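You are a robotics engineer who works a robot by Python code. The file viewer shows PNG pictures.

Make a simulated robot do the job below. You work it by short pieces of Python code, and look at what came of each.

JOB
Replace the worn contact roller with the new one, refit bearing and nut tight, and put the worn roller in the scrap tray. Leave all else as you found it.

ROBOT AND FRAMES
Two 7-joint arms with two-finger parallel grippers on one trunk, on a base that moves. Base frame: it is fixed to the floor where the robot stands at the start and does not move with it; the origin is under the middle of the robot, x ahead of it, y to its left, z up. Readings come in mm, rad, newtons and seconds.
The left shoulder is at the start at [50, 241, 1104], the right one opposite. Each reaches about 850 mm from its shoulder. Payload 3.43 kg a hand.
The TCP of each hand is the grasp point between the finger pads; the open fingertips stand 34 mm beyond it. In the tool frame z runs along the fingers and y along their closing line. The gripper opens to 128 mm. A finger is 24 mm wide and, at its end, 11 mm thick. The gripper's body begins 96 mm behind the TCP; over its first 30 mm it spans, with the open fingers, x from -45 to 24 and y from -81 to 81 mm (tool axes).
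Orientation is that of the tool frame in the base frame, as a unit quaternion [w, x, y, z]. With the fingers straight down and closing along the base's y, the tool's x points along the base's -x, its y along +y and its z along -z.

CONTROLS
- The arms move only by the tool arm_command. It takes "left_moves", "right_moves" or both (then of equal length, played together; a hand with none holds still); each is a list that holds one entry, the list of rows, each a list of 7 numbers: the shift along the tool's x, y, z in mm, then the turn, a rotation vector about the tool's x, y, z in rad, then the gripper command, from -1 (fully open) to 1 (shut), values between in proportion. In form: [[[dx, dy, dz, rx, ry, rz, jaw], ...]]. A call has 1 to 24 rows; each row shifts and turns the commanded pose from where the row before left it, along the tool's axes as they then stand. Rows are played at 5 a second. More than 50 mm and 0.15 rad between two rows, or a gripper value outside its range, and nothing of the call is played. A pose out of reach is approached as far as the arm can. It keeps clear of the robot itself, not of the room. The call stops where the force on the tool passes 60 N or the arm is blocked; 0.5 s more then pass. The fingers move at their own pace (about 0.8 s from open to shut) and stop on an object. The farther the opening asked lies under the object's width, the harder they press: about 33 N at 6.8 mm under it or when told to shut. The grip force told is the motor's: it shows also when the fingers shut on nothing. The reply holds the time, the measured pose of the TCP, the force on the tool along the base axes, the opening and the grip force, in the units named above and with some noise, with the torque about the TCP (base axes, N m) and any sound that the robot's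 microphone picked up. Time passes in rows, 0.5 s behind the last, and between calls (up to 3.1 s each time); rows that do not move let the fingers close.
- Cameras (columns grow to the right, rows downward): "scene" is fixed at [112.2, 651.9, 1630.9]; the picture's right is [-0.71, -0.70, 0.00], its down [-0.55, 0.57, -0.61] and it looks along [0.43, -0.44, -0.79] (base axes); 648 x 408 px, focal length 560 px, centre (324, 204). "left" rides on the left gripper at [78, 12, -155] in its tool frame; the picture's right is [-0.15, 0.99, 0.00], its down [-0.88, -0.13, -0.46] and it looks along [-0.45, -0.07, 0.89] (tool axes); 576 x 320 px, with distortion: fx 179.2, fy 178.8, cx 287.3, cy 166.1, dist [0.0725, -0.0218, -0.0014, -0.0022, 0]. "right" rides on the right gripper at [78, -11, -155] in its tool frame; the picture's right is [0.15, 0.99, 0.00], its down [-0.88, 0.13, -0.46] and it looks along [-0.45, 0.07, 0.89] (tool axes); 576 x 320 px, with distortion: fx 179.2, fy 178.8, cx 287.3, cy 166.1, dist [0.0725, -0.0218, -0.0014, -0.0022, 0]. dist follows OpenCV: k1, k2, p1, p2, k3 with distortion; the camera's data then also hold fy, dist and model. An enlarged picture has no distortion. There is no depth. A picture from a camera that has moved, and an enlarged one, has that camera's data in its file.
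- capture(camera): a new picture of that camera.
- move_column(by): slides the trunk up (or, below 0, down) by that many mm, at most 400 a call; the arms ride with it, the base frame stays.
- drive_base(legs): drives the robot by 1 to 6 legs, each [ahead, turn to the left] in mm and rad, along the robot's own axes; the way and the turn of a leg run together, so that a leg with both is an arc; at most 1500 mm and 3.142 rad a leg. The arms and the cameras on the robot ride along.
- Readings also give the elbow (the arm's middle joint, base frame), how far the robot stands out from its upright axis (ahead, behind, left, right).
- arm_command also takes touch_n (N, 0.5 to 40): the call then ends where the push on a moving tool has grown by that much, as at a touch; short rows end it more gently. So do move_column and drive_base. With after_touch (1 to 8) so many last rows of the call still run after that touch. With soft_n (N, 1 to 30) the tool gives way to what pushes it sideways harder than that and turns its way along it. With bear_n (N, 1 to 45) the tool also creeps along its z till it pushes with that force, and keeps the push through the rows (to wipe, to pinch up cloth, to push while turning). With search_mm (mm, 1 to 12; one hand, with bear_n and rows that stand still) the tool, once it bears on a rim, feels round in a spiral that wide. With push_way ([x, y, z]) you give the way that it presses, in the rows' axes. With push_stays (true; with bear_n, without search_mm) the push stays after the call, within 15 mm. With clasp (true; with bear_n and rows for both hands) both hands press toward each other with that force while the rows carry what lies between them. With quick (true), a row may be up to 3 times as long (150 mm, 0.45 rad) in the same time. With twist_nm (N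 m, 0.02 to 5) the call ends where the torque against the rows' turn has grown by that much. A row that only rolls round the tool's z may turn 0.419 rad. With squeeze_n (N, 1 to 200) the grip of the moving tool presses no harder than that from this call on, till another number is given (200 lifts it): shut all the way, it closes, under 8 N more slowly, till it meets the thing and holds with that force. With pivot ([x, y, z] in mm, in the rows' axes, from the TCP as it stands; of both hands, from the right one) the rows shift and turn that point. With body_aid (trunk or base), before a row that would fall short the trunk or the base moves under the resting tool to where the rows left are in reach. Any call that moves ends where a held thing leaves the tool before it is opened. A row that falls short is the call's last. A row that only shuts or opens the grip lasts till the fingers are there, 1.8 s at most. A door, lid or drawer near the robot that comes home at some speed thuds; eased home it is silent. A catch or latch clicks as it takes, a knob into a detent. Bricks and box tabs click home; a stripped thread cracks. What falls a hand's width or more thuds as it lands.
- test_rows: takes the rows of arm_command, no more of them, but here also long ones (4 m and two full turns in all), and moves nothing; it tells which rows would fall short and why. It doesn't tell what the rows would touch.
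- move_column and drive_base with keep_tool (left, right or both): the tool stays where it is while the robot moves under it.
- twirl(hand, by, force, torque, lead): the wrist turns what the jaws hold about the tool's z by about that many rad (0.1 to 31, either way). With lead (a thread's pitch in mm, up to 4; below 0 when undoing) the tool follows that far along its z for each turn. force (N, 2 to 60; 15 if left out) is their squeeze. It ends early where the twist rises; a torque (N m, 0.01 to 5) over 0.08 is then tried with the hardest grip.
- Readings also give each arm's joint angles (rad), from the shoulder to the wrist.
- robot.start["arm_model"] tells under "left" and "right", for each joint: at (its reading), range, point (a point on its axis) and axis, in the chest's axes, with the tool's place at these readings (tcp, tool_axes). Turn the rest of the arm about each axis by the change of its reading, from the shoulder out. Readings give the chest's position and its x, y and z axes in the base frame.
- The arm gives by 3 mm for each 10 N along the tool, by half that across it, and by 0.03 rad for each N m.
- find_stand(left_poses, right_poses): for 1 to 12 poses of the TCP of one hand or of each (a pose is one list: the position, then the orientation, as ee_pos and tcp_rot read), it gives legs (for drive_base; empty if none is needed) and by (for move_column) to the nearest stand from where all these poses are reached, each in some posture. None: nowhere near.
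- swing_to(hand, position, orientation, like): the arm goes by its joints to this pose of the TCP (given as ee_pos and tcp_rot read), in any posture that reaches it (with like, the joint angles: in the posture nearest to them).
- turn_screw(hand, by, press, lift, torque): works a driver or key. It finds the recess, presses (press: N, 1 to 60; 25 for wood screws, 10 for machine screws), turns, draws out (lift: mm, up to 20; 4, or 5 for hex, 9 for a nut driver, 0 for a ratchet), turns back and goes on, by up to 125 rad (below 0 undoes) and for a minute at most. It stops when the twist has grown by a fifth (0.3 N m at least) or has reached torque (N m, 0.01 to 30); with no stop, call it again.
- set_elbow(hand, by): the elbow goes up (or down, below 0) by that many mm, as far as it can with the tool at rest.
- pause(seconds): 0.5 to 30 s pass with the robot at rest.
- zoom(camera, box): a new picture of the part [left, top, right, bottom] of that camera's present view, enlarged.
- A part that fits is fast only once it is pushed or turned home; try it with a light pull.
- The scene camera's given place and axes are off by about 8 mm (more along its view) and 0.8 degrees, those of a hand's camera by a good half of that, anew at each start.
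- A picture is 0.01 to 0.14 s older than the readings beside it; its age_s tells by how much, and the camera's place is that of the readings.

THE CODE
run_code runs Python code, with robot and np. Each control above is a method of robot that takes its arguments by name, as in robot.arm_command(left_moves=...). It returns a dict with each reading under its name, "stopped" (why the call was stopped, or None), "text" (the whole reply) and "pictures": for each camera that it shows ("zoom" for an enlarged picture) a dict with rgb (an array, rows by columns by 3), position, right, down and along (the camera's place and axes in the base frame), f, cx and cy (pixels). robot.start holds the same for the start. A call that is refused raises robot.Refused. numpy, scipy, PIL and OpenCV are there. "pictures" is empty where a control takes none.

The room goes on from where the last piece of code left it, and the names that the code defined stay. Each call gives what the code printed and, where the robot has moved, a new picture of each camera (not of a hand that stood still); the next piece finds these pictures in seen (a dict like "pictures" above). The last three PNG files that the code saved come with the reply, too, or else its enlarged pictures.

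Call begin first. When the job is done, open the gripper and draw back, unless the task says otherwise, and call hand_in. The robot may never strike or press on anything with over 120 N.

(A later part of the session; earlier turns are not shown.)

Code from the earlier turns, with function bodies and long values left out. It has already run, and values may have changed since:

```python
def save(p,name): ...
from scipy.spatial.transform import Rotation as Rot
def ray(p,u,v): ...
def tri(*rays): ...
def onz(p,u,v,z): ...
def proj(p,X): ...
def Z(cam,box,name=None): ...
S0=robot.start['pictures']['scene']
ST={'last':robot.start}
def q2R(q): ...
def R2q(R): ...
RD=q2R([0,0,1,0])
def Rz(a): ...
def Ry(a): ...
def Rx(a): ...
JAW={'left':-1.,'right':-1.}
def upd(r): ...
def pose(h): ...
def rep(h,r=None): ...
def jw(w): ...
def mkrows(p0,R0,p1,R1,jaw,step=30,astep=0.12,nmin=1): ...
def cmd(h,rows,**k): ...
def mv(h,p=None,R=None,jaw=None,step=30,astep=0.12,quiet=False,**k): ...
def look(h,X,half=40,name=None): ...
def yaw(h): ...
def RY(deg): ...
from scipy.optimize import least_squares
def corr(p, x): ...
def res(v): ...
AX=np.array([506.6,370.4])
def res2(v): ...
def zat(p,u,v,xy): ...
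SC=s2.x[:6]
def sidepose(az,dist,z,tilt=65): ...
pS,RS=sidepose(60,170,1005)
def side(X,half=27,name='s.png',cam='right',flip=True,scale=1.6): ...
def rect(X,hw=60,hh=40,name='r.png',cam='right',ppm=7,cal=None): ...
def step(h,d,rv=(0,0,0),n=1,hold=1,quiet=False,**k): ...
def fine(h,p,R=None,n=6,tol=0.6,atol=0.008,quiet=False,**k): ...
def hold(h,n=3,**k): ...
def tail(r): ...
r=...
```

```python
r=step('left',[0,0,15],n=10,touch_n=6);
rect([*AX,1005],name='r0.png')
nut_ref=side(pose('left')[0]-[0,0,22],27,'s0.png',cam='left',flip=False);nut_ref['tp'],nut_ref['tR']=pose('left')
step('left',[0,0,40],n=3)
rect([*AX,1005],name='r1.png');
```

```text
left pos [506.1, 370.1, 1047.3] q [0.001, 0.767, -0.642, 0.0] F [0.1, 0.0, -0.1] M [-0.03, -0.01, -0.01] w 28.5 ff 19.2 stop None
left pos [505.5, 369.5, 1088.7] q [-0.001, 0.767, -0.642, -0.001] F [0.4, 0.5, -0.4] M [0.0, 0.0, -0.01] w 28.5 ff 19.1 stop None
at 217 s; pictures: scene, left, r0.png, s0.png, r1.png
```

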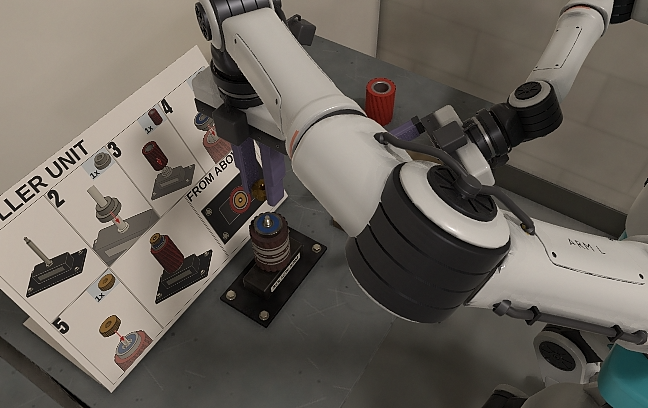

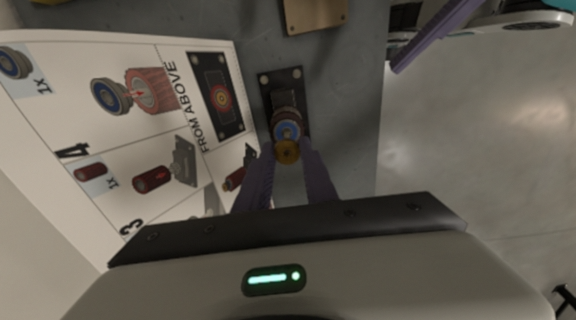

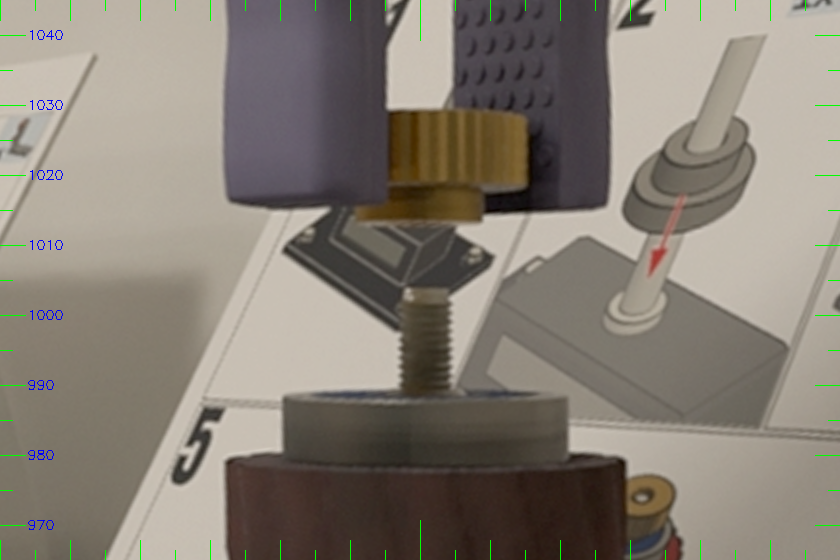

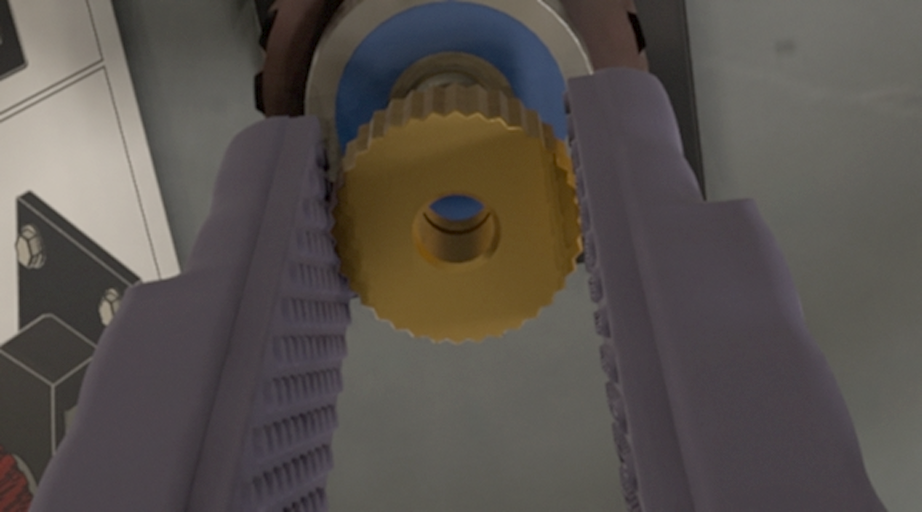

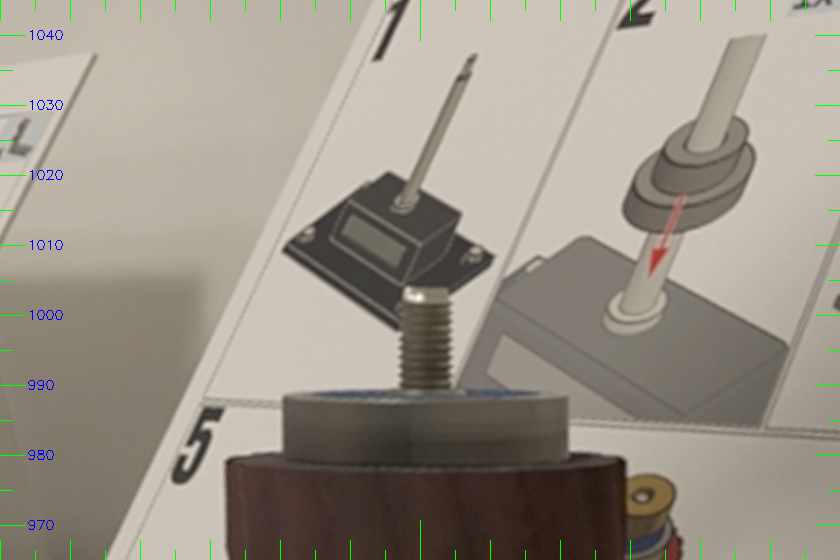

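```python
pB=np.array([455,-70,1010.]);RB=Rz(np.radians(85))@Ry(np.radians(-60))@RD
print(robot.test_rows(right_moves=[mkrows(*pose('right'),pB,RB,-1)])['text'])
mv('right',pB,RB,step=25,astep=0.08)
NP=np.array([465,177.])
print(robot.test_rows(left_moves=[mkrows(*pose('left'),np.r_[NP,1080],RY(100),1)+mkrows(np.r_[NP,1080],RY(100),np.r_[NP,895],RY(100),1)])['text'])
mv('left',[*NP,1080],RY(100),step=25)
mv('left',[*NP,940],RY(100),step=25)
```

```text
every row is in reach
right pos [455.6, -69.2, 1008.9] q [0.37, -0.586, 0.637, 0.337] F [0.5, -0.1, -0.9] M [-0.01, 0.0, -0.02] w 127.7 ff 0.0 stop None
left hand would fall short: row 14 (row 14: joint 1, 2 at its end (1 is at the shoulder); short by 10.0 mm and 0.0 rad; another posture of the arm reaches the last pose; with body_aid the robot looks for a place from which the rows are in reach)
left pos [462.6, 179.7, 1079.5] q [-0.001, 0.765, -0.645, 0.002] F [0.8, -0.7, -1.5] M [-0.02, 0.04, 0.0] w 28.5 ff 19.0 stop None
left pos [464.7, 174.0, 937.5] q [-0.001, 0.768, -0.64, 0.001] F [0.2, -0.1, -0.6] M [0.01, 0.0, 0.02] w 28.5 ff 18.8 stop None
at 223 s; pictures: scene, right, left
```

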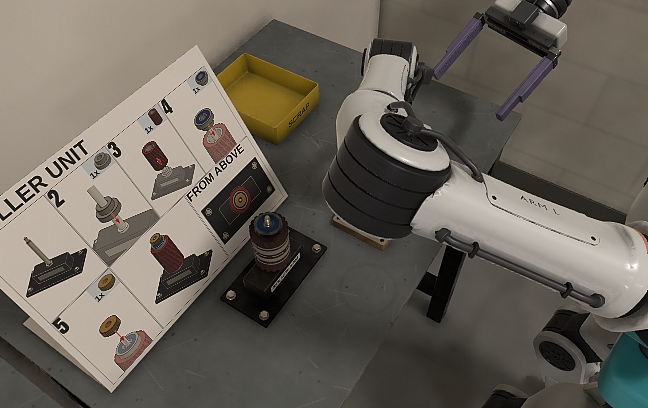

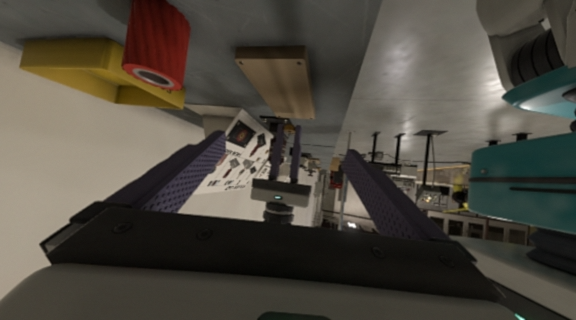

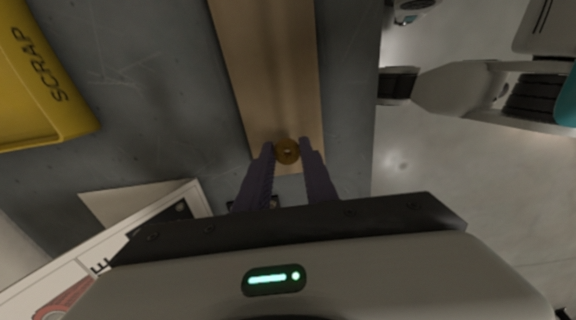

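```python
print(ST['last']['left_joint angles'],ST['last']['left_elbow'])
print(robot.test_rows(left_moves=[mkrows(*pose('left'),np.r_[NP,890],RY(100),1,step=10)])['text'])
upd(robot.move_column(by=-60,keep_tool='both'));rep('left');rep('right')
print(ST['last']['left_joint angles'],ST['last']['left_elbow'],ST['last']['chest position'])
print(robot.test_rows(left_moves=[mkrows(*pose('left'),np.r_[NP,885],RY(100),1,step=10)])['text'])
rect([*NP,890],name='r0.png');
```

```text
[-1.107, 2.56, 0.958, 1.758, -1.23, 1.183, -0.401] [293.9, 397.5, 1281.5]
left hand would fall short: row 4 (row 4: joint 1, 2 at its end (1 is at the shoulder); short by 10.0 mm and 0.0 rad; another posture of the arm reaches the last pose; with body_aid the robot looks for a place from which the rows are in reach)
left pos [464.9, 173.8, 941.2] q [-0.001, 0.768, -0.641, 0.001] F [-0.2, -0.3, -0.1] M [0.0, 0.03, -0.02] w 28.5 ff 18.9 stop None
right pos [456.4, -68.0, 1007.7] q [0.37, -0.585, 0.638, 0.337] F [0.9, -0.8, 1.0] M [-0.01, 0.01, -0.01] w 127.7 ff 0.1 stop None
[-1.068, 2.552, 0.986, 1.752, -1.197, 1.236, -0.415] [289.5, 399.2, 1267.5] [-0.1, -0.0, 1147.3]
every row is in reach
at 225 s; pictures: scene, r0.png
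```

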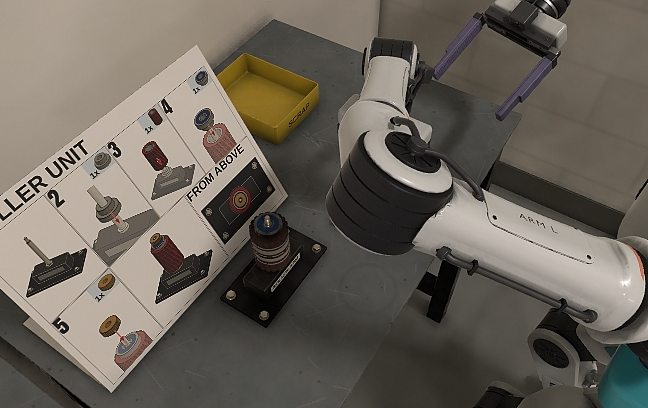

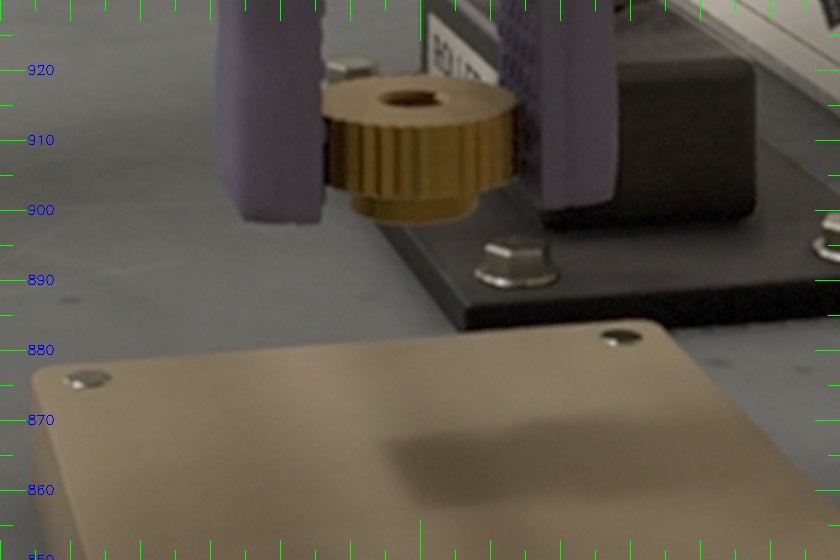

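```python
tail(ST['last'])
upd(robot.pause(seconds=1));rep('left');print(ST['last']['chest position'])
fine('left',[*NP,915],RY(100),tol=1.2)
r=step('left',[0,0,-30],n=20,hold=0,touch_n=2.5);tail(r)
rect([*NP,880],name='r0.png');
```

```text
left_ee_pos: [464.9, 173.8, 941.2]
left_tcp_rot: [-0.001, 0.768, -0.641, 0.001]
left_ft_force: [-0.2, -0.3, -0.1]
left_moment: [0.0, 0.03, -0.02]
left_gripper_width: 28.5
left_finger_force: 18.9
right hand out of reach, approached as far as the arm can: row 1
left pos [464.7, 173.8, 940.8] q [-0.001, 0.768, -0.641, 0.001] F [1.1, -0.2, -0.5] M [0.02, 0.0, -0.03] w 28.5 ff 18.8 stop None
[-0.2, -0.0, 1147.2]
left pos [464.4, 176.6, 914.7] q [0.0, 0.764, -0.645, 0.001] F [0.0, 0.0, 0.1] M [0.03, 0.02, -0.02] w 28.5 ff 19.1 stop None
left pos [465.2, 176.7, 903.8] q [0.001, 0.764, -0.645, 0.001] F [0.3, 0.6, 0.0] M [-0.01, 0.03, 0.0] w 28.5 ff 19.1 stop stopped in row 9 (left hand): the force on the tool changed by as much as was asked; the commanded pose now lies on the row's line, as far along as the tool got
left_ee_pos: [465.2, 176.7, 903.8]
left_tcp_rot: [0.001, 0.764, -0.645, 0.001]
left_ft_force: [0.3, 0.6, 0.0]
left_moment: [-0.01, 0.03, 0.0]
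left_gripper_width: 28.5
left_finger_force: 19.1
left joints allow a turn about the tool's z of: [2.618, -3.316]
stopped in row 9 (left hand): the force on the tool changed by as much as was asked; the commanded pose now lies on the row's line, as far along as the tool got
at 229 s; pictures: scene, left, r0.png
```

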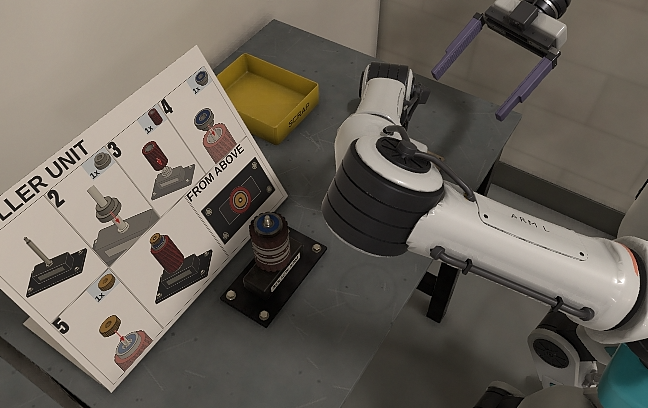

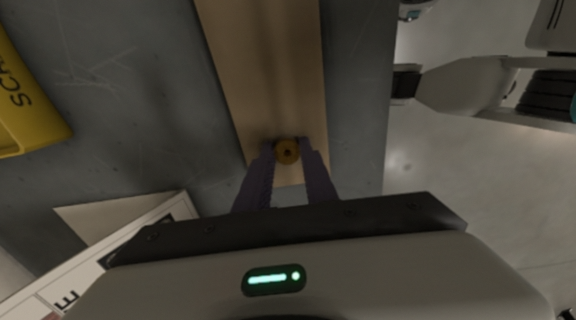

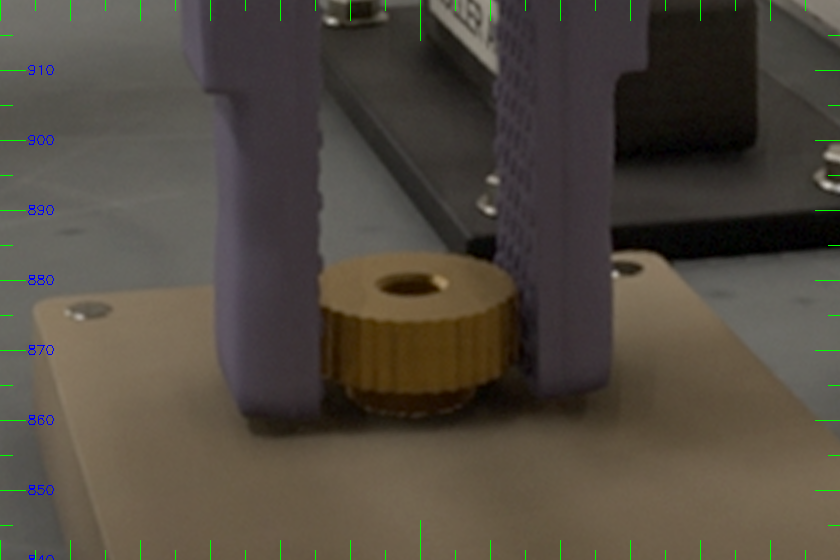

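```python
NUT_POSE=pose('left')
JAW['left']=jw(33);hold('left',3)
JAW['left']=jw(56);hold('left',2)
step('left',[0,0,40],n=3)
rect([*NP,880],name='r0.png')
mv('left',[*NP,1090],RY(100))
mv('left',[*AX,1090],RY(100))
mv('right',pS+[0,-20,20],RS,step=25,astep=0.08)
mv('right',pS,RS,step=25,astep=0.08)
fine('left',[505.8,369.8,1050],RY(100),tol=1)
rect([*AX,1000],name='r1.png');print(ST['last']['left_joint angles'])
```

```text
left pos [465.2, 176.7, 903.8] q [0.0, 0.764, -0.645, 0.002] F [-0.8, -0.8, -0.2] M [0.02, 0.02, -0.03] w 32.7 ff 0.0 stop None
left pos [465.2, 176.7, 903.8] q [0.001, 0.764, -0.645, 0.001] F [0.0, -0.1, 0.1] M [0.01, 0.0, -0.01] w 55.9 ff 0.1 stop None
left pos [464.6, 177.2, 943.2] q [0.0, 0.764, -0.645, 0.002] F [0.2, -0.9, -0.1] M [0.0, 0.01, 0.01] w 55.9 ff 0.0 stop None
left pos [464.5, 176.8, 1091.0] q [0.0, 0.768, -0.641, -0.001] F [-0.4, -0.6, -0.1] M [0.01, 0.01, -0.01] w 55.9 ff 0.0 stop None
left pos [508.0, 370.3, 1088.9] q [0.003, 0.765, -0.644, -0.001] F [-0.3, 0.5, 0.9] M [0.01, -0.02, 0.01] w 55.9 ff 0.1 stop None
right pos [420.2, 202.9, 1027.1] q [0.466, -0.42, 0.73, 0.27] F [0.7, -0.6, -0.1] M [-0.01, 0.04, -0.02] w 127.7 ff 0.1 stop None
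right pos [424.0, 224.0, 1003.4] q [0.468, -0.422, 0.729, 0.267] F [0.2, -0.5, 0.4] M [0.03, -0.02, -0.01] w 127.7 ff 0.1 stop None
left pos [505.6, 369.8, 1050.9] q [0.002, 0.765, -0.644, -0.001] F [-0.2, -0.8, 0.1] M [-0.05, 0.02, -0.01] w 55.9 ff 0.1 stop None
[-0.885, 2.271, 0.949, 1.391, -1.143, 1.592, -1.011]
at 242 s; pictures: scene, right, left, r0.png, r1.png
```

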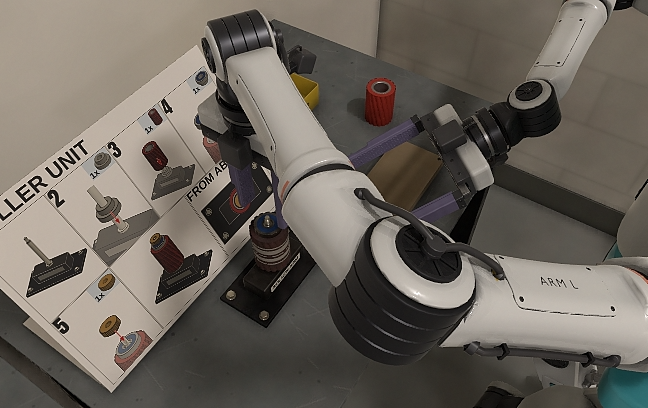

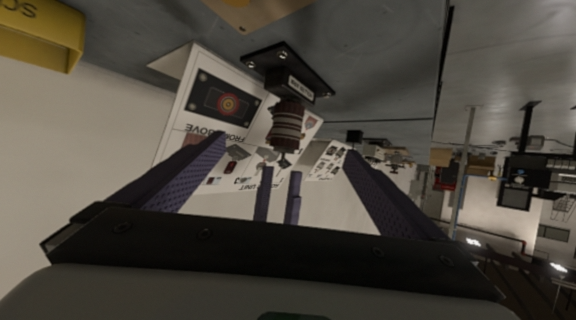

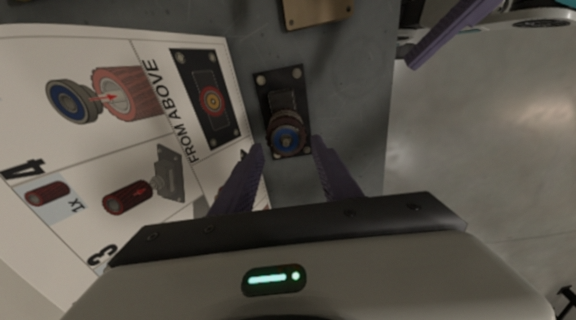

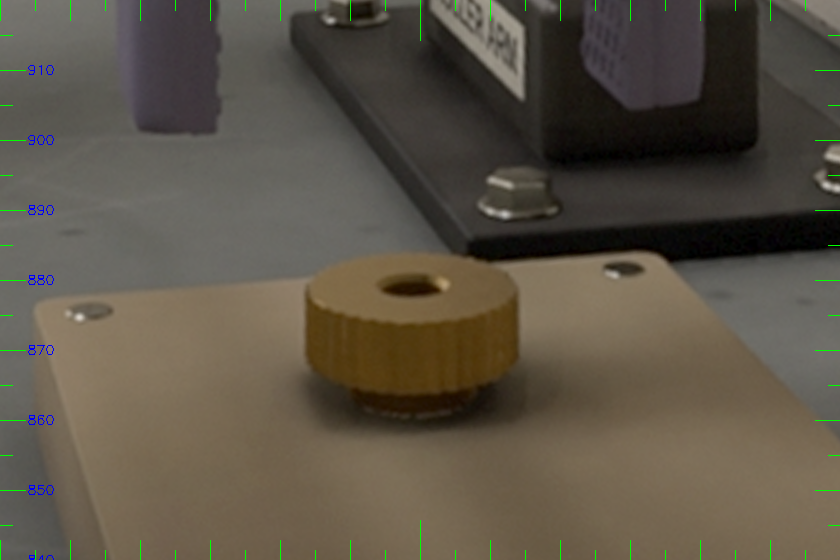

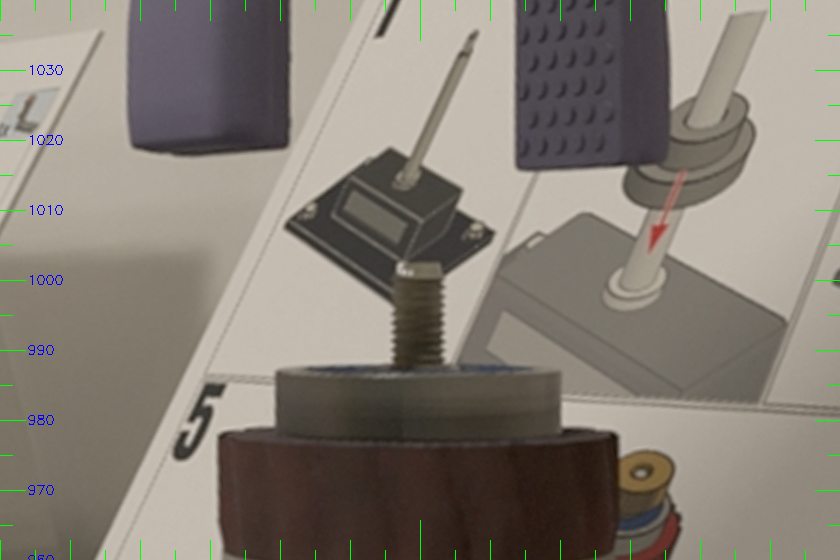

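```python
JAW['left']=jw(52)
fine('left',[505.8,369.8,1020],RY(100),tol=0.8,step=8)
r=step('left',[505.8,369.8,1014]-pose('left')[0],n=4,touch_n=3)
rect([*AX,990],name='r0.png')
side([*AX,988],27,'s0.png',cam='left',flip=False);
```

```text
left pos [505.8, 370.4, 1019.8] q [0.002, 0.764, -0.645, -0.001] F [0.0, -1.1, -1.2] M [-0.02, -0.01, -0.01] w 51.7 ff 0.1 stop None
left pos [505.7, 369.2, 1013.7] q [0.002, 0.764, -0.645, -0.001] F [0.0, -0.6, 0.5] M [-0.01, 0.01, 0.0] w 51.7 ff 0.0 stop None
at 245 s; pictures: scene, left, r0.png, s0.png
```

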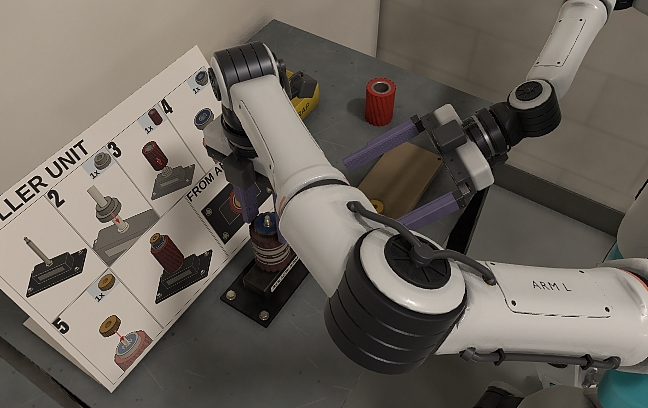

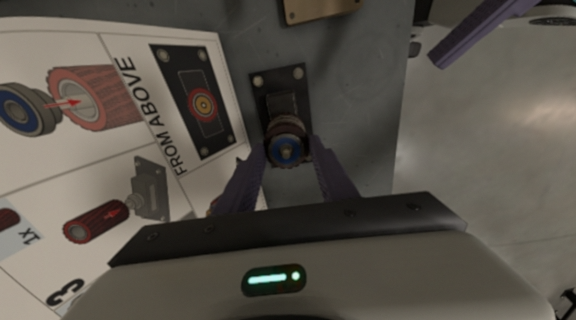

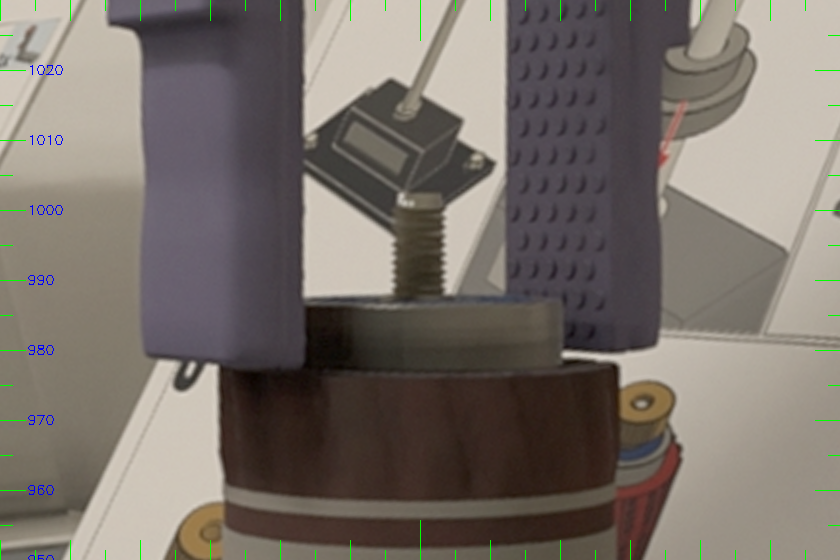

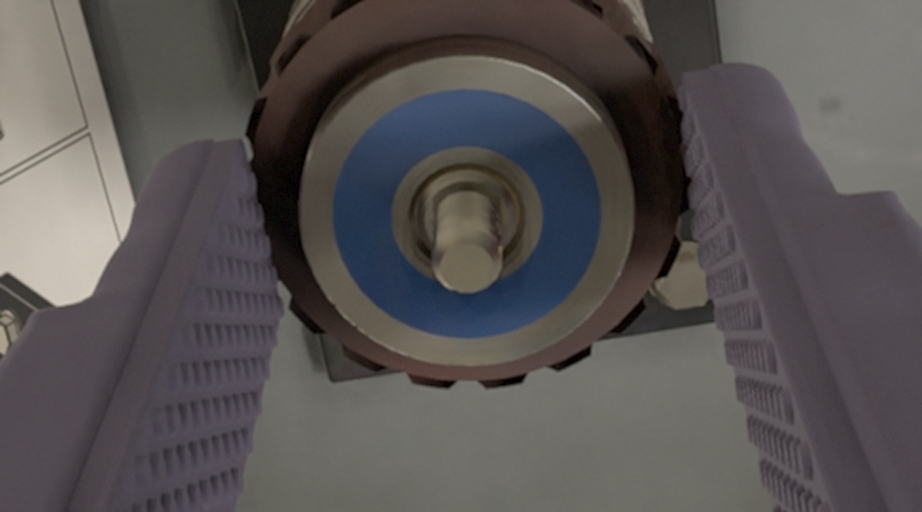

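```python
JAW['left']=1.0
hold('left',6,squeeze_n=25)
BRG_GRIP=pose('left')
for i in range(6):
    r=step('left',[0,0,3],n=2,hold=2,touch_n=12)
    if r['stopped']: break
rect([*AX,995],name='r0.png');
```

```text
left pos [506.0, 369.3, 1013.6] q [-0.001, 0.765, -0.644, 0.0] F [0.0, -0.7, 0.1] M [0.03, 0.0, 0.01] w 38.9 ff 23.0 stop None
left pos [505.8, 370.5, 1017.2] q [-0.002, 0.765, -0.644, 0.0] F [2.3, 0.4, -2.4] M [0.04, -0.06, -0.02] w 38.9 ff 22.4 stop None
left pos [505.7, 370.0, 1017.1] q [-0.002, 0.765, -0.644, 0.001] F [3.5, 0.2, -2.4] M [0.02, -0.1, 0.01] w 38.9 ff 23.1 stop None
left pos [505.2, 369.9, 1024.0] q [-0.002, 0.765, -0.644, 0.001] F [3.1, 0.9, -1.7] M [0.02, -0.1, 0.0] w 38.9 ff 22.4 stop None
left pos [504.9, 370.8, 1024.8] q [-0.001, 0.764, -0.645, 0.001] F [1.3, -2.0, -1.7] M [-0.05, -0.03, 0.0] w 38.9 ff 22.8 stop None
left pos [504.9, 370.6, 1029.9] q [-0.001, 0.765, -0.644, 0.0] F [0.3, 0.2, -1.8] M [-0.01, -0.01, 0.01] w 38.9 ff 22.3 stop None
left pos [504.7, 369.8, 1031.8] q [-0.001, 0.765, -0.644, 0.0] F [0.1, 0.1, -0.1] M [0.01, 0.0, -0.03] w 38.9 ff 22.7 stop None
at 253 s; pictures: scene, left, r0.png
```

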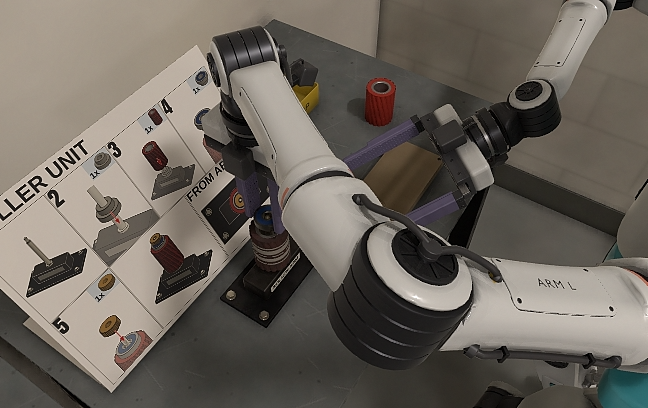

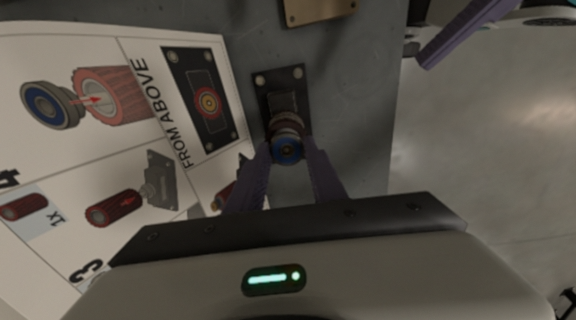

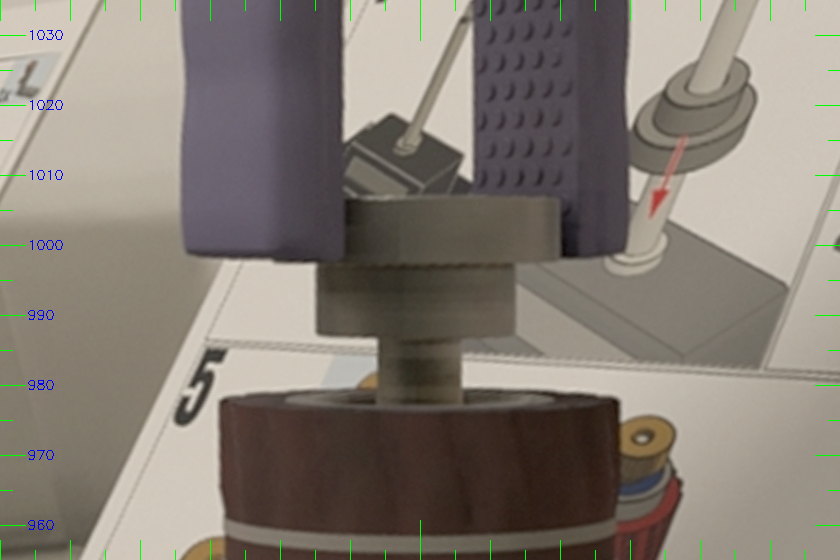

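```python
r=step('left',[0.7,0,22],n=11,touch_n=10)
rect([*AX,1000],name='r0.png')
brg_ref=side(pose('left')[0]-[0,0,25],27,'s0.png',cam='left',flip=False);brg_ref['tp'],brg_ref['tR']=pose('left')
if not r['stopped']:
    mv('left',[*AX,1100],RY(100))
    mv('right',pB,RB,step=25,astep=0.08)
    BP=np.array([478,108.])
    print(robot.test_rows(left_moves=[mkrows(*pose('left'),np.r_[BP,1090],RY(100),1)+mkrows(np.r_[BP,1090],RY(100),np.r_[BP,905],RY(100),1)])['text'])
```

```text
left pos [506.7, 369.6, 1054.7] q [-0.001, 0.764, -0.645, 0.0] F [0.5, 0.3, -1.3] M [0.01, -0.02, -0.02] w 38.9 ff 22.5 stop None
left pos [506.6, 370.8, 1099.6] q [0.001, 0.767, -0.641, 0.0] F [-0.3, 0.0, -1.0] M [-0.03, 0.02, 0.0] w 38.9 ff 22.0 stop None
right pos [454.8, -68.8, 1008.7] q [0.369, -0.584, 0.637, 0.342] F [-1.0, 0.0, 0.4] M [0.02, -0.03, -0.02] w 127.7 ff 0.0 stop None
left hand would fall short: row 8, 9, 16 (row 8: joint 1, 2 at its end (1 is at the shoulder); short by 30.0 mm and 0.0 rad; another posture of the arm reaches the last pose; with body_aid the robot looks for a place from which the rows are in reach)
at 259 s; pictures: scene, right, left, r0.png, s0.png
```

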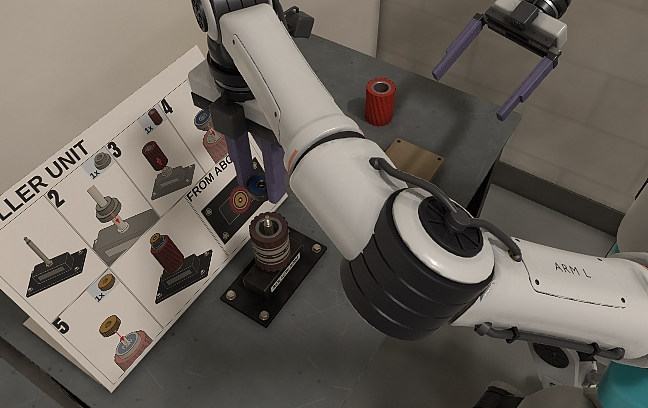

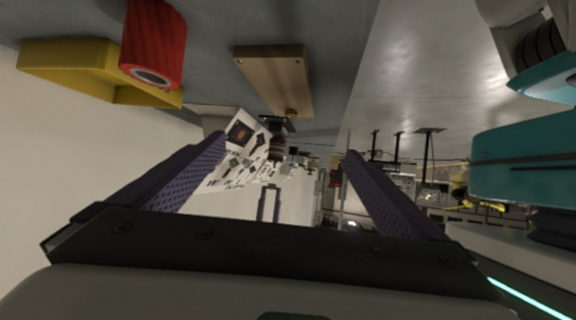

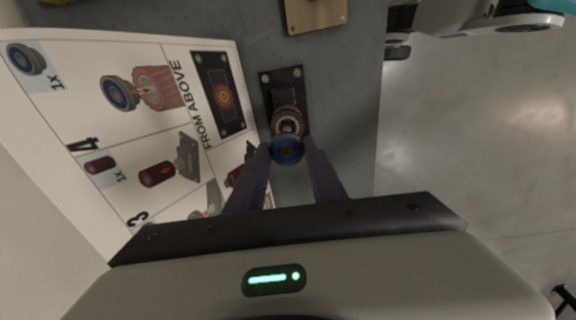

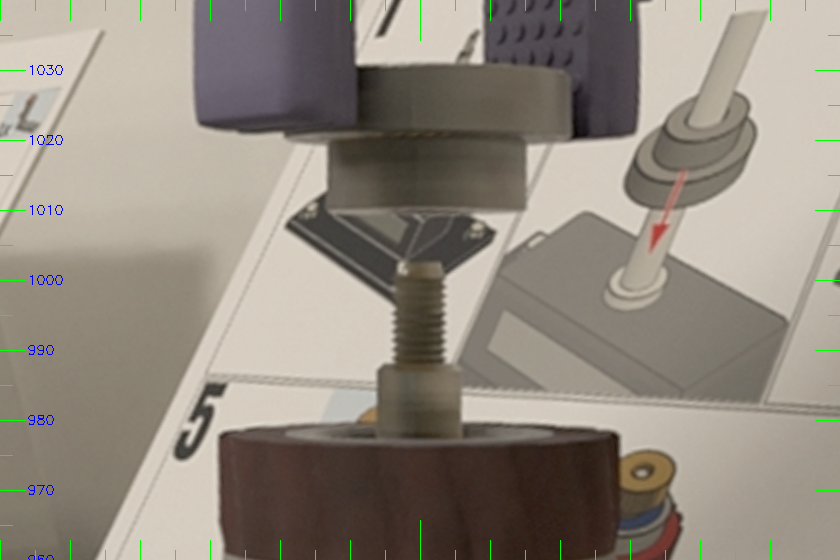

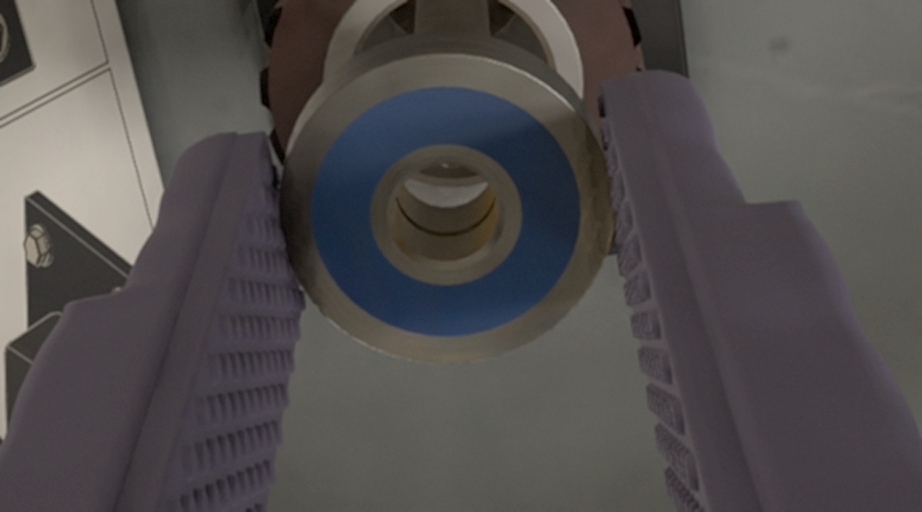

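```python
def test(h,way):
    p,R=pose(h);rows=[]
    for q,Rq in way:
        q=np.array(q,float);rows+=mkrows(p,R,q,Rq,JAW[h],step=60,astep=0.3);p,R=q,Rq
    return robot.test_rows(**{h+'_moves':[rows]})['text']
for b in [(490,125),(495,115),(497,125),(488,130)]:
    print(b,test('left',[([510,280,1090],RY(100)),([*b,960],RY(100)),([*b,905],RY(100))]))
```

```text
(490, 125) left hand would fall short: row 6, 7 (row 6: joint 1, 2 at its end (1 is at the shoulder); short by 52.0 mm and 0.0 rad; another posture of the arm reaches the last pose; with body_aid the robot looks for a place from which the rows are in reach)
(495, 115) left hand would fall short: row 5, 6, 7 (row 5: joint 1, 2 at its end (1 is at the shoulder); short by 16.0 mm and 0.0 rad; another posture of the arm reaches the last pose; with body_aid the robot looks for a place from which the rows are in reach)
(497, 125) left hand would fall short: row 5, 6, 7 (row 5: joint 1, 2 at its end (1 is at the shoulder); short by 8.0 mm and 0.0 rad; another posture of the arm reaches the last pose; with body_aid the robot looks for a place from which the rows are in reach)
(488, 130) left hand would fall short: row 6, 7 (row 6: joint 1, 2 at its end (1 is at the shoulder); short by 45.0 mm and 0.0 rad; another posture of the arm reaches the last pose; with body_aid the robot looks for a place from which the rows are in reach)
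at 259 s; pictures: scene
```

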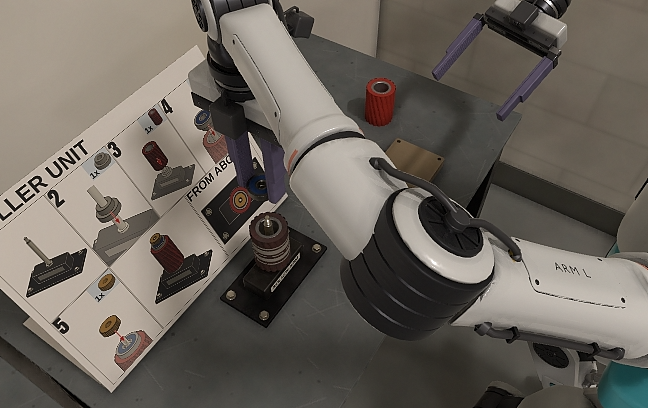

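```python
AM=robot.start['arm_model']
def fk(h,q):
    m=AM[h];T=np.eye(4);el=None
    for i in range(7):
        R=Rot.from_rotvec(np.array(m['axis'][i])*(q[i]-m['at'][i])).as_matrix();p=np.array(m['point'][i])
        A=np.eye(4);A[:3,:3]=R;A[:3,3]=p-R@p;T=T@A
    return T[:3,:3]@np.array(m['tcp'])+T[:3,3],T[:3,:3]@np.array(m['tool_axes']).T
def ik(h,p,R,stand,cz,q0,marg=0.08):
    Rb=Rz(stand[2]);pl=Rb.T@(np.array(p,float)-[stand[0],stand[1],cz]);Rl=Rb.T@R
    lo,hi=np.array(AM[h]['range']).T
    def f(q):
        a,b=fk(h,q);return np.r_[a-pl,200*Rot.from_matrix(b.T@Rl).as_rotvec(),0.05*(q-q0)]
    s=least_squares(f,np.clip(q0,lo+marg+1e-3,hi-marg-1e-3),bounds=(lo+marg,hi-marg))
    return round(float(np.linalg.norm(s.fun[:6])),0),s.x
q0=np.array(ST['last']['left_joint angles'])
print(fk('left',q0)[0]+ST['last']['chest position'],pose('left')[0])
pts=dict(sh=(506,370,1000),shH=(506,370,1110),nut=(465,177,904),nutH=(465,177,1090),brg=(478,108,910),nr=(612,-10,930),nrH=(612,-10,1080),tray=(800,115,925),trayH=(800,115,1000))
for st in [(0,0,-0.25),(100,0,-0.4),(120,0,-0.5),(150,0,-0.5),(110,0,-0.6)]:
  for cz in (1147,1200):
    print(st,cz,{k:ik('left',p,RY(100),st,cz,q0)[0] for k,p in pts.items()})
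L0=robot.start['pictures']['left'];R0=robot.start['pictures']['right']
print('legs',onz(corr(S0,SC),433,320,0),onz(L0,330,80,0),onz(L0,220,120,0),onz(R0,250,102,0),onz(R0,372,97,0))
print('wheels',onz(R0,252,55,60),onz(R0,313,65,60))
```

```text
[ 506.61203746  370.98028857 1100.77013877] [ 505.4  370.1 1099.2]
(0, 0, -0.25) 1147 {'sh': 0.0, 'shH': 0.0, 'nut': 0.0, 'nutH': 0.0, 'brg': 0.0, 'nr': 87.0, 'nrH': 78.0, 'tray': 130.0, 'trayH': 119.0}
(0, 0, -0.25) 1200 {'sh': 0.0, 'shH': 0.0, 'nut': 0.0, 'nutH': 0.0, 'brg': 0.0, 'nr': 101.0, 'nrH': 77.0, 'tray': 144.0, 'trayH': 126.0}
(100, 0, -0.4) 1147 {'sh': 25.0, 'shH': 0.0, 'nut': 15.0, 'nutH': 0.0, 'brg': 0.0, 'nr': 9.0, 'nrH': 2.0, 'tray': 24.0, 'trayH': 15.0}
(100, 0, -0.4) 1200 {'sh': 0.0, 'shH': 0.0, 'nut': 10.0, 'nutH': 0.0, 'brg': 0.0, 'nr': 23.0, 'nrH': 0.0, 'tray': 37.0, 'trayH': 20.0}
(120, 0, -0.5) 1147 {'sh': 46.0, 'shH': 0.0, 'nut': 41.0, 'nutH': 0.0, 'brg': 23.0, 'nr': 0.0, 'nrH': 0.0, 'tray': 0.0, 'trayH': 0.0}
(120, 0, -0.5) 1200 {'sh': 18.0, 'shH': 0.0, 'nut': 36.0, 'nutH': 18.0, 'brg': 19.0, 'nr': 0.0, 'nrH': 0.0, 'tray': 0.0, 'trayH': 0.0}
(150, 0, -0.5) 1147 {'sh': 53.0, 'shH': 0.0, 'nut': 60.0, 'nutH': 9.0, 'brg': 41.0, 'nr': 0.0, 'nrH': 0.0, 'tray': 0.0, 'trayH': 0.0}
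(150, 0, -0.5) 1200 {'sh': 25.0, 'shH': 0.0, 'nut': 54.0, 'nutH': 36.0, 'brg': 36.0, 'nr': 0.0, 'nrH': 0.0, 'tray': 0.0, 'trayH': 0.0}
(110, 0, -0.6) 1147 {'sh': 56.0, 'shH': 0.0, 'nut': 46.0, 'nutH': 0.0, 'brg': 31.0, 'nr': 0.0, 'nrH': 0.0, 'tray': 0.0, 'trayH': 0.0}
(110, 0, -0.6) 1200 {'sh': 28.0, 'shH': 0.0, 'nut': 41.0, 'nutH': 23.0, 'brg': 27.0, 'nr': 0.0, 'nrH': 0.0, 'tray': 0.0, 'trayH': 0.0}
legs [ 433.96415033 -157.50853305    0.        ] [304.48033772 612.89540747   0.        ] [ 450.90016825 -189.71378886    0.        ] [ 438.32566569 -198.42688156    0.        ] [287.42568152 621.94200544   0.        ]
wheels [ 168.09127029 -186.92339221   60.        ] [162.66471183 178.29921461  60.        ]
at 259 s; pictures: none, as the robot has not moved
```

```python
print('wall',onz(R0,118,5,0),onz(R0,175,140,0))
r=ST['last'];print(r['stands out'],r['right_elbow'],r['right_joint angles'])
mv('left',[440,380,1110],RY(100))
mv('right',[420,-20,1060],RB)
r=upd(robot.drive_base(legs=[[0,-0.25]]));print(r['text'])
```

```text
wall [  57.70696127 -919.85771762    0.        ] [ 800.26198701 -735.24910471    0.        ]
[575.0, 280.0, 525.0, 516.0] [243.0, -442.4, 1284.4] [2.251, 0.737, -2.566, 1.892, -2.852, -0.595, -1.852]
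left pos [441.5, 380.4, 1109.0] q [0.0, 0.767, -0.641, 0.0] F [0.2, 0.2, -0.7] M [-0.01, 0.0, 0.05] w 38.9 ff 22.8 stop None
right pos [418.2, -19.6, 1061.3] q [0.365, -0.588, 0.641, 0.332] F [1.3, 0.4, 0.1] M [0.01, 0.0, -0.02] w 127.7 ff 0.0 stop None
clock: 262.5
left_ee_pos: [523.9, 259.2, 1108.4]
left_tcp_rot: [-0.001, -0.678, 0.735, 0.0]
left_ft_force: [-0.3, -0.1, -0.9]
left_moment: [0.0, 0.02, 0.01]
left_gripper_width: 38.9
left_finger_force: 22.9
left_joint angles: [-0.654, 2.142, 0.929, 1.569, -1.119, 1.742, -0.946]
left_elbow: [285.1, 436.8, 1283.9]
right_ee_pos: [401.3, -124.7, 1061.0]
right_tcp_rot: [0.405, -0.502, 0.709, 0.284]
right_ft_force: [0.9, -0.7, -0.2]
right_moment: [0.01, -0.03, -0.03]
right_gripper_width: 127.7
right_finger_force: 0.0
right_joint angles: [2.419, 0.66, -2.524, 2.042, -2.794, -0.476, -1.721]
right_elbow: [115.6, -467.1, 1329.9]
trunk travel left (down, up): [-320.0, 81.0]
robot x, y, heading: [-2.3, -0.5, -0.253]
stands out: [510.0, 280.0, 563.0, 494.0]
chest position: [1.3, -1.3, 1148.2]
chest axes: [[0.9686, -0.2488, -0.0001], [0.2488, 0.9686, 0.0001], [0.0001, -0.0001, 1.0]]
at 263 s; pictures: scene, right, left
```

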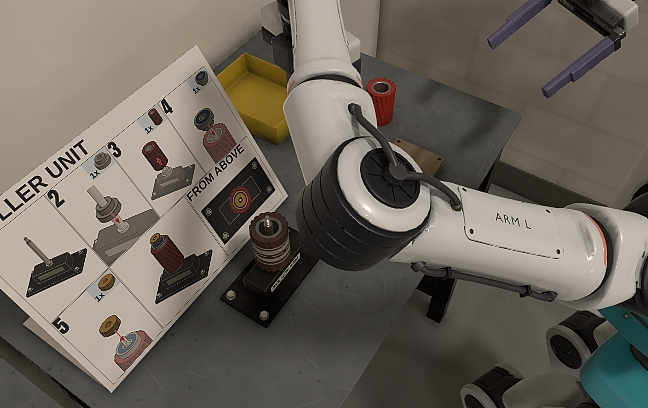

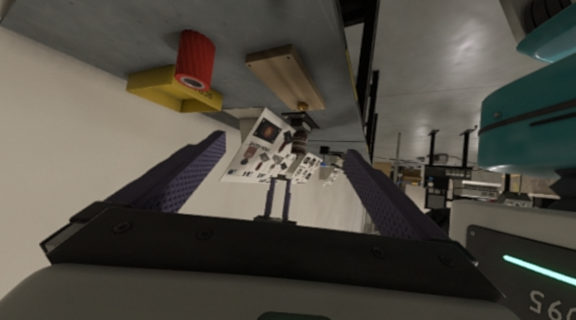

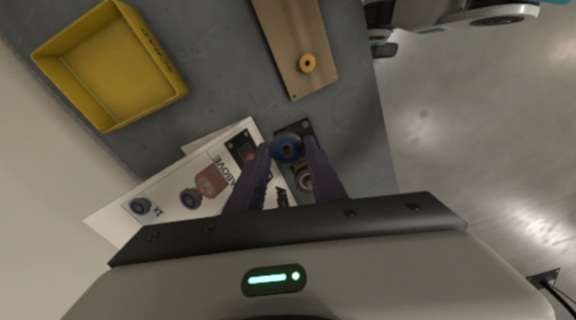

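```python
LT=seen['left']
BP=np.array([478,108.])
print(test('left',[([*BP,1000],RY(100)),([*BP,905],RY(100))]))
mv('left',[*BP,1000],RY(100),step=25)
fine('left',[*BP,926],RY(100),tol=1.2)
r=step('left',[0,0,-24],n=16,hold=0,touch_n=3)
rect([*BP,885],name='r0.png');
```

```text
every row is in reach
left pos [475.2, 106.2, 1000.0] q [-0.001, 0.765, -0.644, 0.002] F [0.1, 0.3, -1.0] M [0.01, 0.01, -0.01] w 38.9 ff 22.4 stop None
left pos [477.7, 108.5, 926.4] q [0.001, 0.767, -0.642, -0.002] F [0.2, -0.1, -1.2] M [0.01, 0.0, -0.02] w 38.9 ff 22.3 stop None
left pos [478.6, 108.6, 912.3] q [0.001, 0.767, -0.642, -0.002] F [-0.2, 0.7, 0.1] M [0.0, 0.0, 0.01] w 38.9 ff 22.5 stop stopped in row 12 (left hand): the force on the tool changed by as much as was asked; the commanded pose now lies on the row's line, as far along as the tool got
at 270 s; pictures: scene, left, r0.png
```

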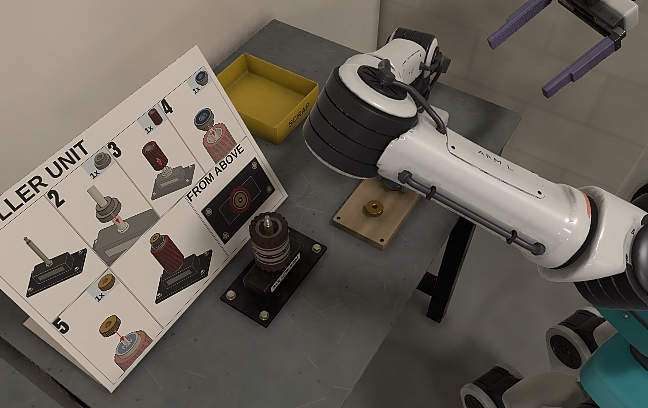

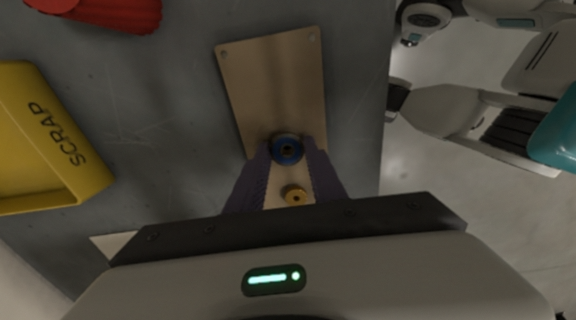

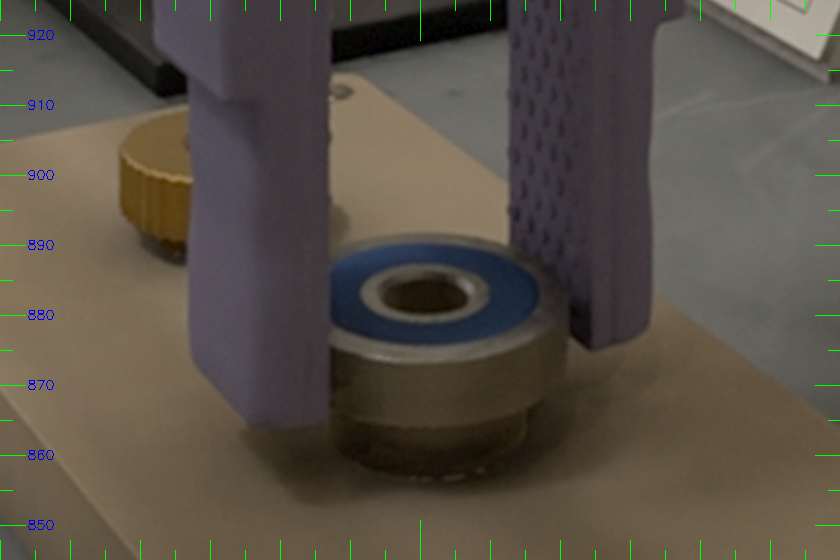

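```python
BRG_POSE=pose('left')
JAW['left']=jw(44);hold('left',3)
JAW['left']=jw(78);hold('left',2)
step('left',[0,0,40],n=3)
rect([*BP,885],name='r0.png')
mv('left',[*BP,1085],RY(100))
mv('left',[*AX,1085],RY(100))
print(test('right',[(pS+[0,-20,20],RS),(pS,RS)]))
mv('right',pS+[0,-20,20],RS,step=25,astep=0.08)
mv('right',pS,RS,step=25,astep=0.08)
fine('left',[505.8,369.8,1030],RY(100),tol=1)
rect([*AX,1000],name='r1.png');print(ST['last']['left_joint angles'])
side([*AX,985],30,'s0.png',cam='left',flip=False);
```

```text
left pos [477.7, 108.5, 912.3] q [0.001, 0.767, -0.642, -0.002] F [0.2, 0.0, 0.7] M [0.03, 0.02, 0.02] w 46.3 ff 0.0 stop None
left pos [478.1, 108.6, 912.4] q [0.001, 0.767, -0.642, -0.002] F [-0.8, 0.3, -0.3] M [0.02, -0.02, -0.01] w 78.1 ff 0.0 stop None
left pos [479.2, 109.7, 952.4] q [0.001, 0.767, -0.642, 0.0] F [-0.9, 0.8, 0.3] M [0.02, -0.01, 0.02] w 78.1 ff 0.0 stop None
left pos [478.0, 105.9, 1084.6] q [0.001, 0.767, -0.642, 0.0] F [0.0, -1.1, -0.3] M [-0.01, 0.0, 0.04] w 78.1 ff 0.1 stop None
left pos [507.0, 369.8, 1086.7] q [0.003, 0.767, -0.642, 0.0] F [-1.2, 0.3, 0.6] M [-0.01, 0.03, 0.01] w 78.1 ff 0.2 stop None
every row is in reach
right pos [419.0, 203.7, 1022.8] q [0.465, -0.422, 0.73, 0.268] F [-0.6, 0.3, -0.6] M [0.02, 0.0, 0.0] w 127.7 ff 0.1 stop None
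right pos [424.1, 222.9, 1004.9] q [0.465, -0.423, 0.73, 0.269] F [-0.9, 0.4, 0.4] M [0.01, -0.03, 0.06] w 127.7 ff 0.0 stop None
left pos [506.4, 369.0, 1030.0] q [0.001, 0.767, -0.641, 0.0] F [-0.1, 1.5, -0.5] M [0.0, 0.0, 0.01] w 78.1 ff 0.0 stop None
[-0.543, 1.81, 0.74, 1.66, -1.347, 1.733, -0.89]
at 284 s; pictures: scene, right, left, r0.png, r1.png, s0.png
```

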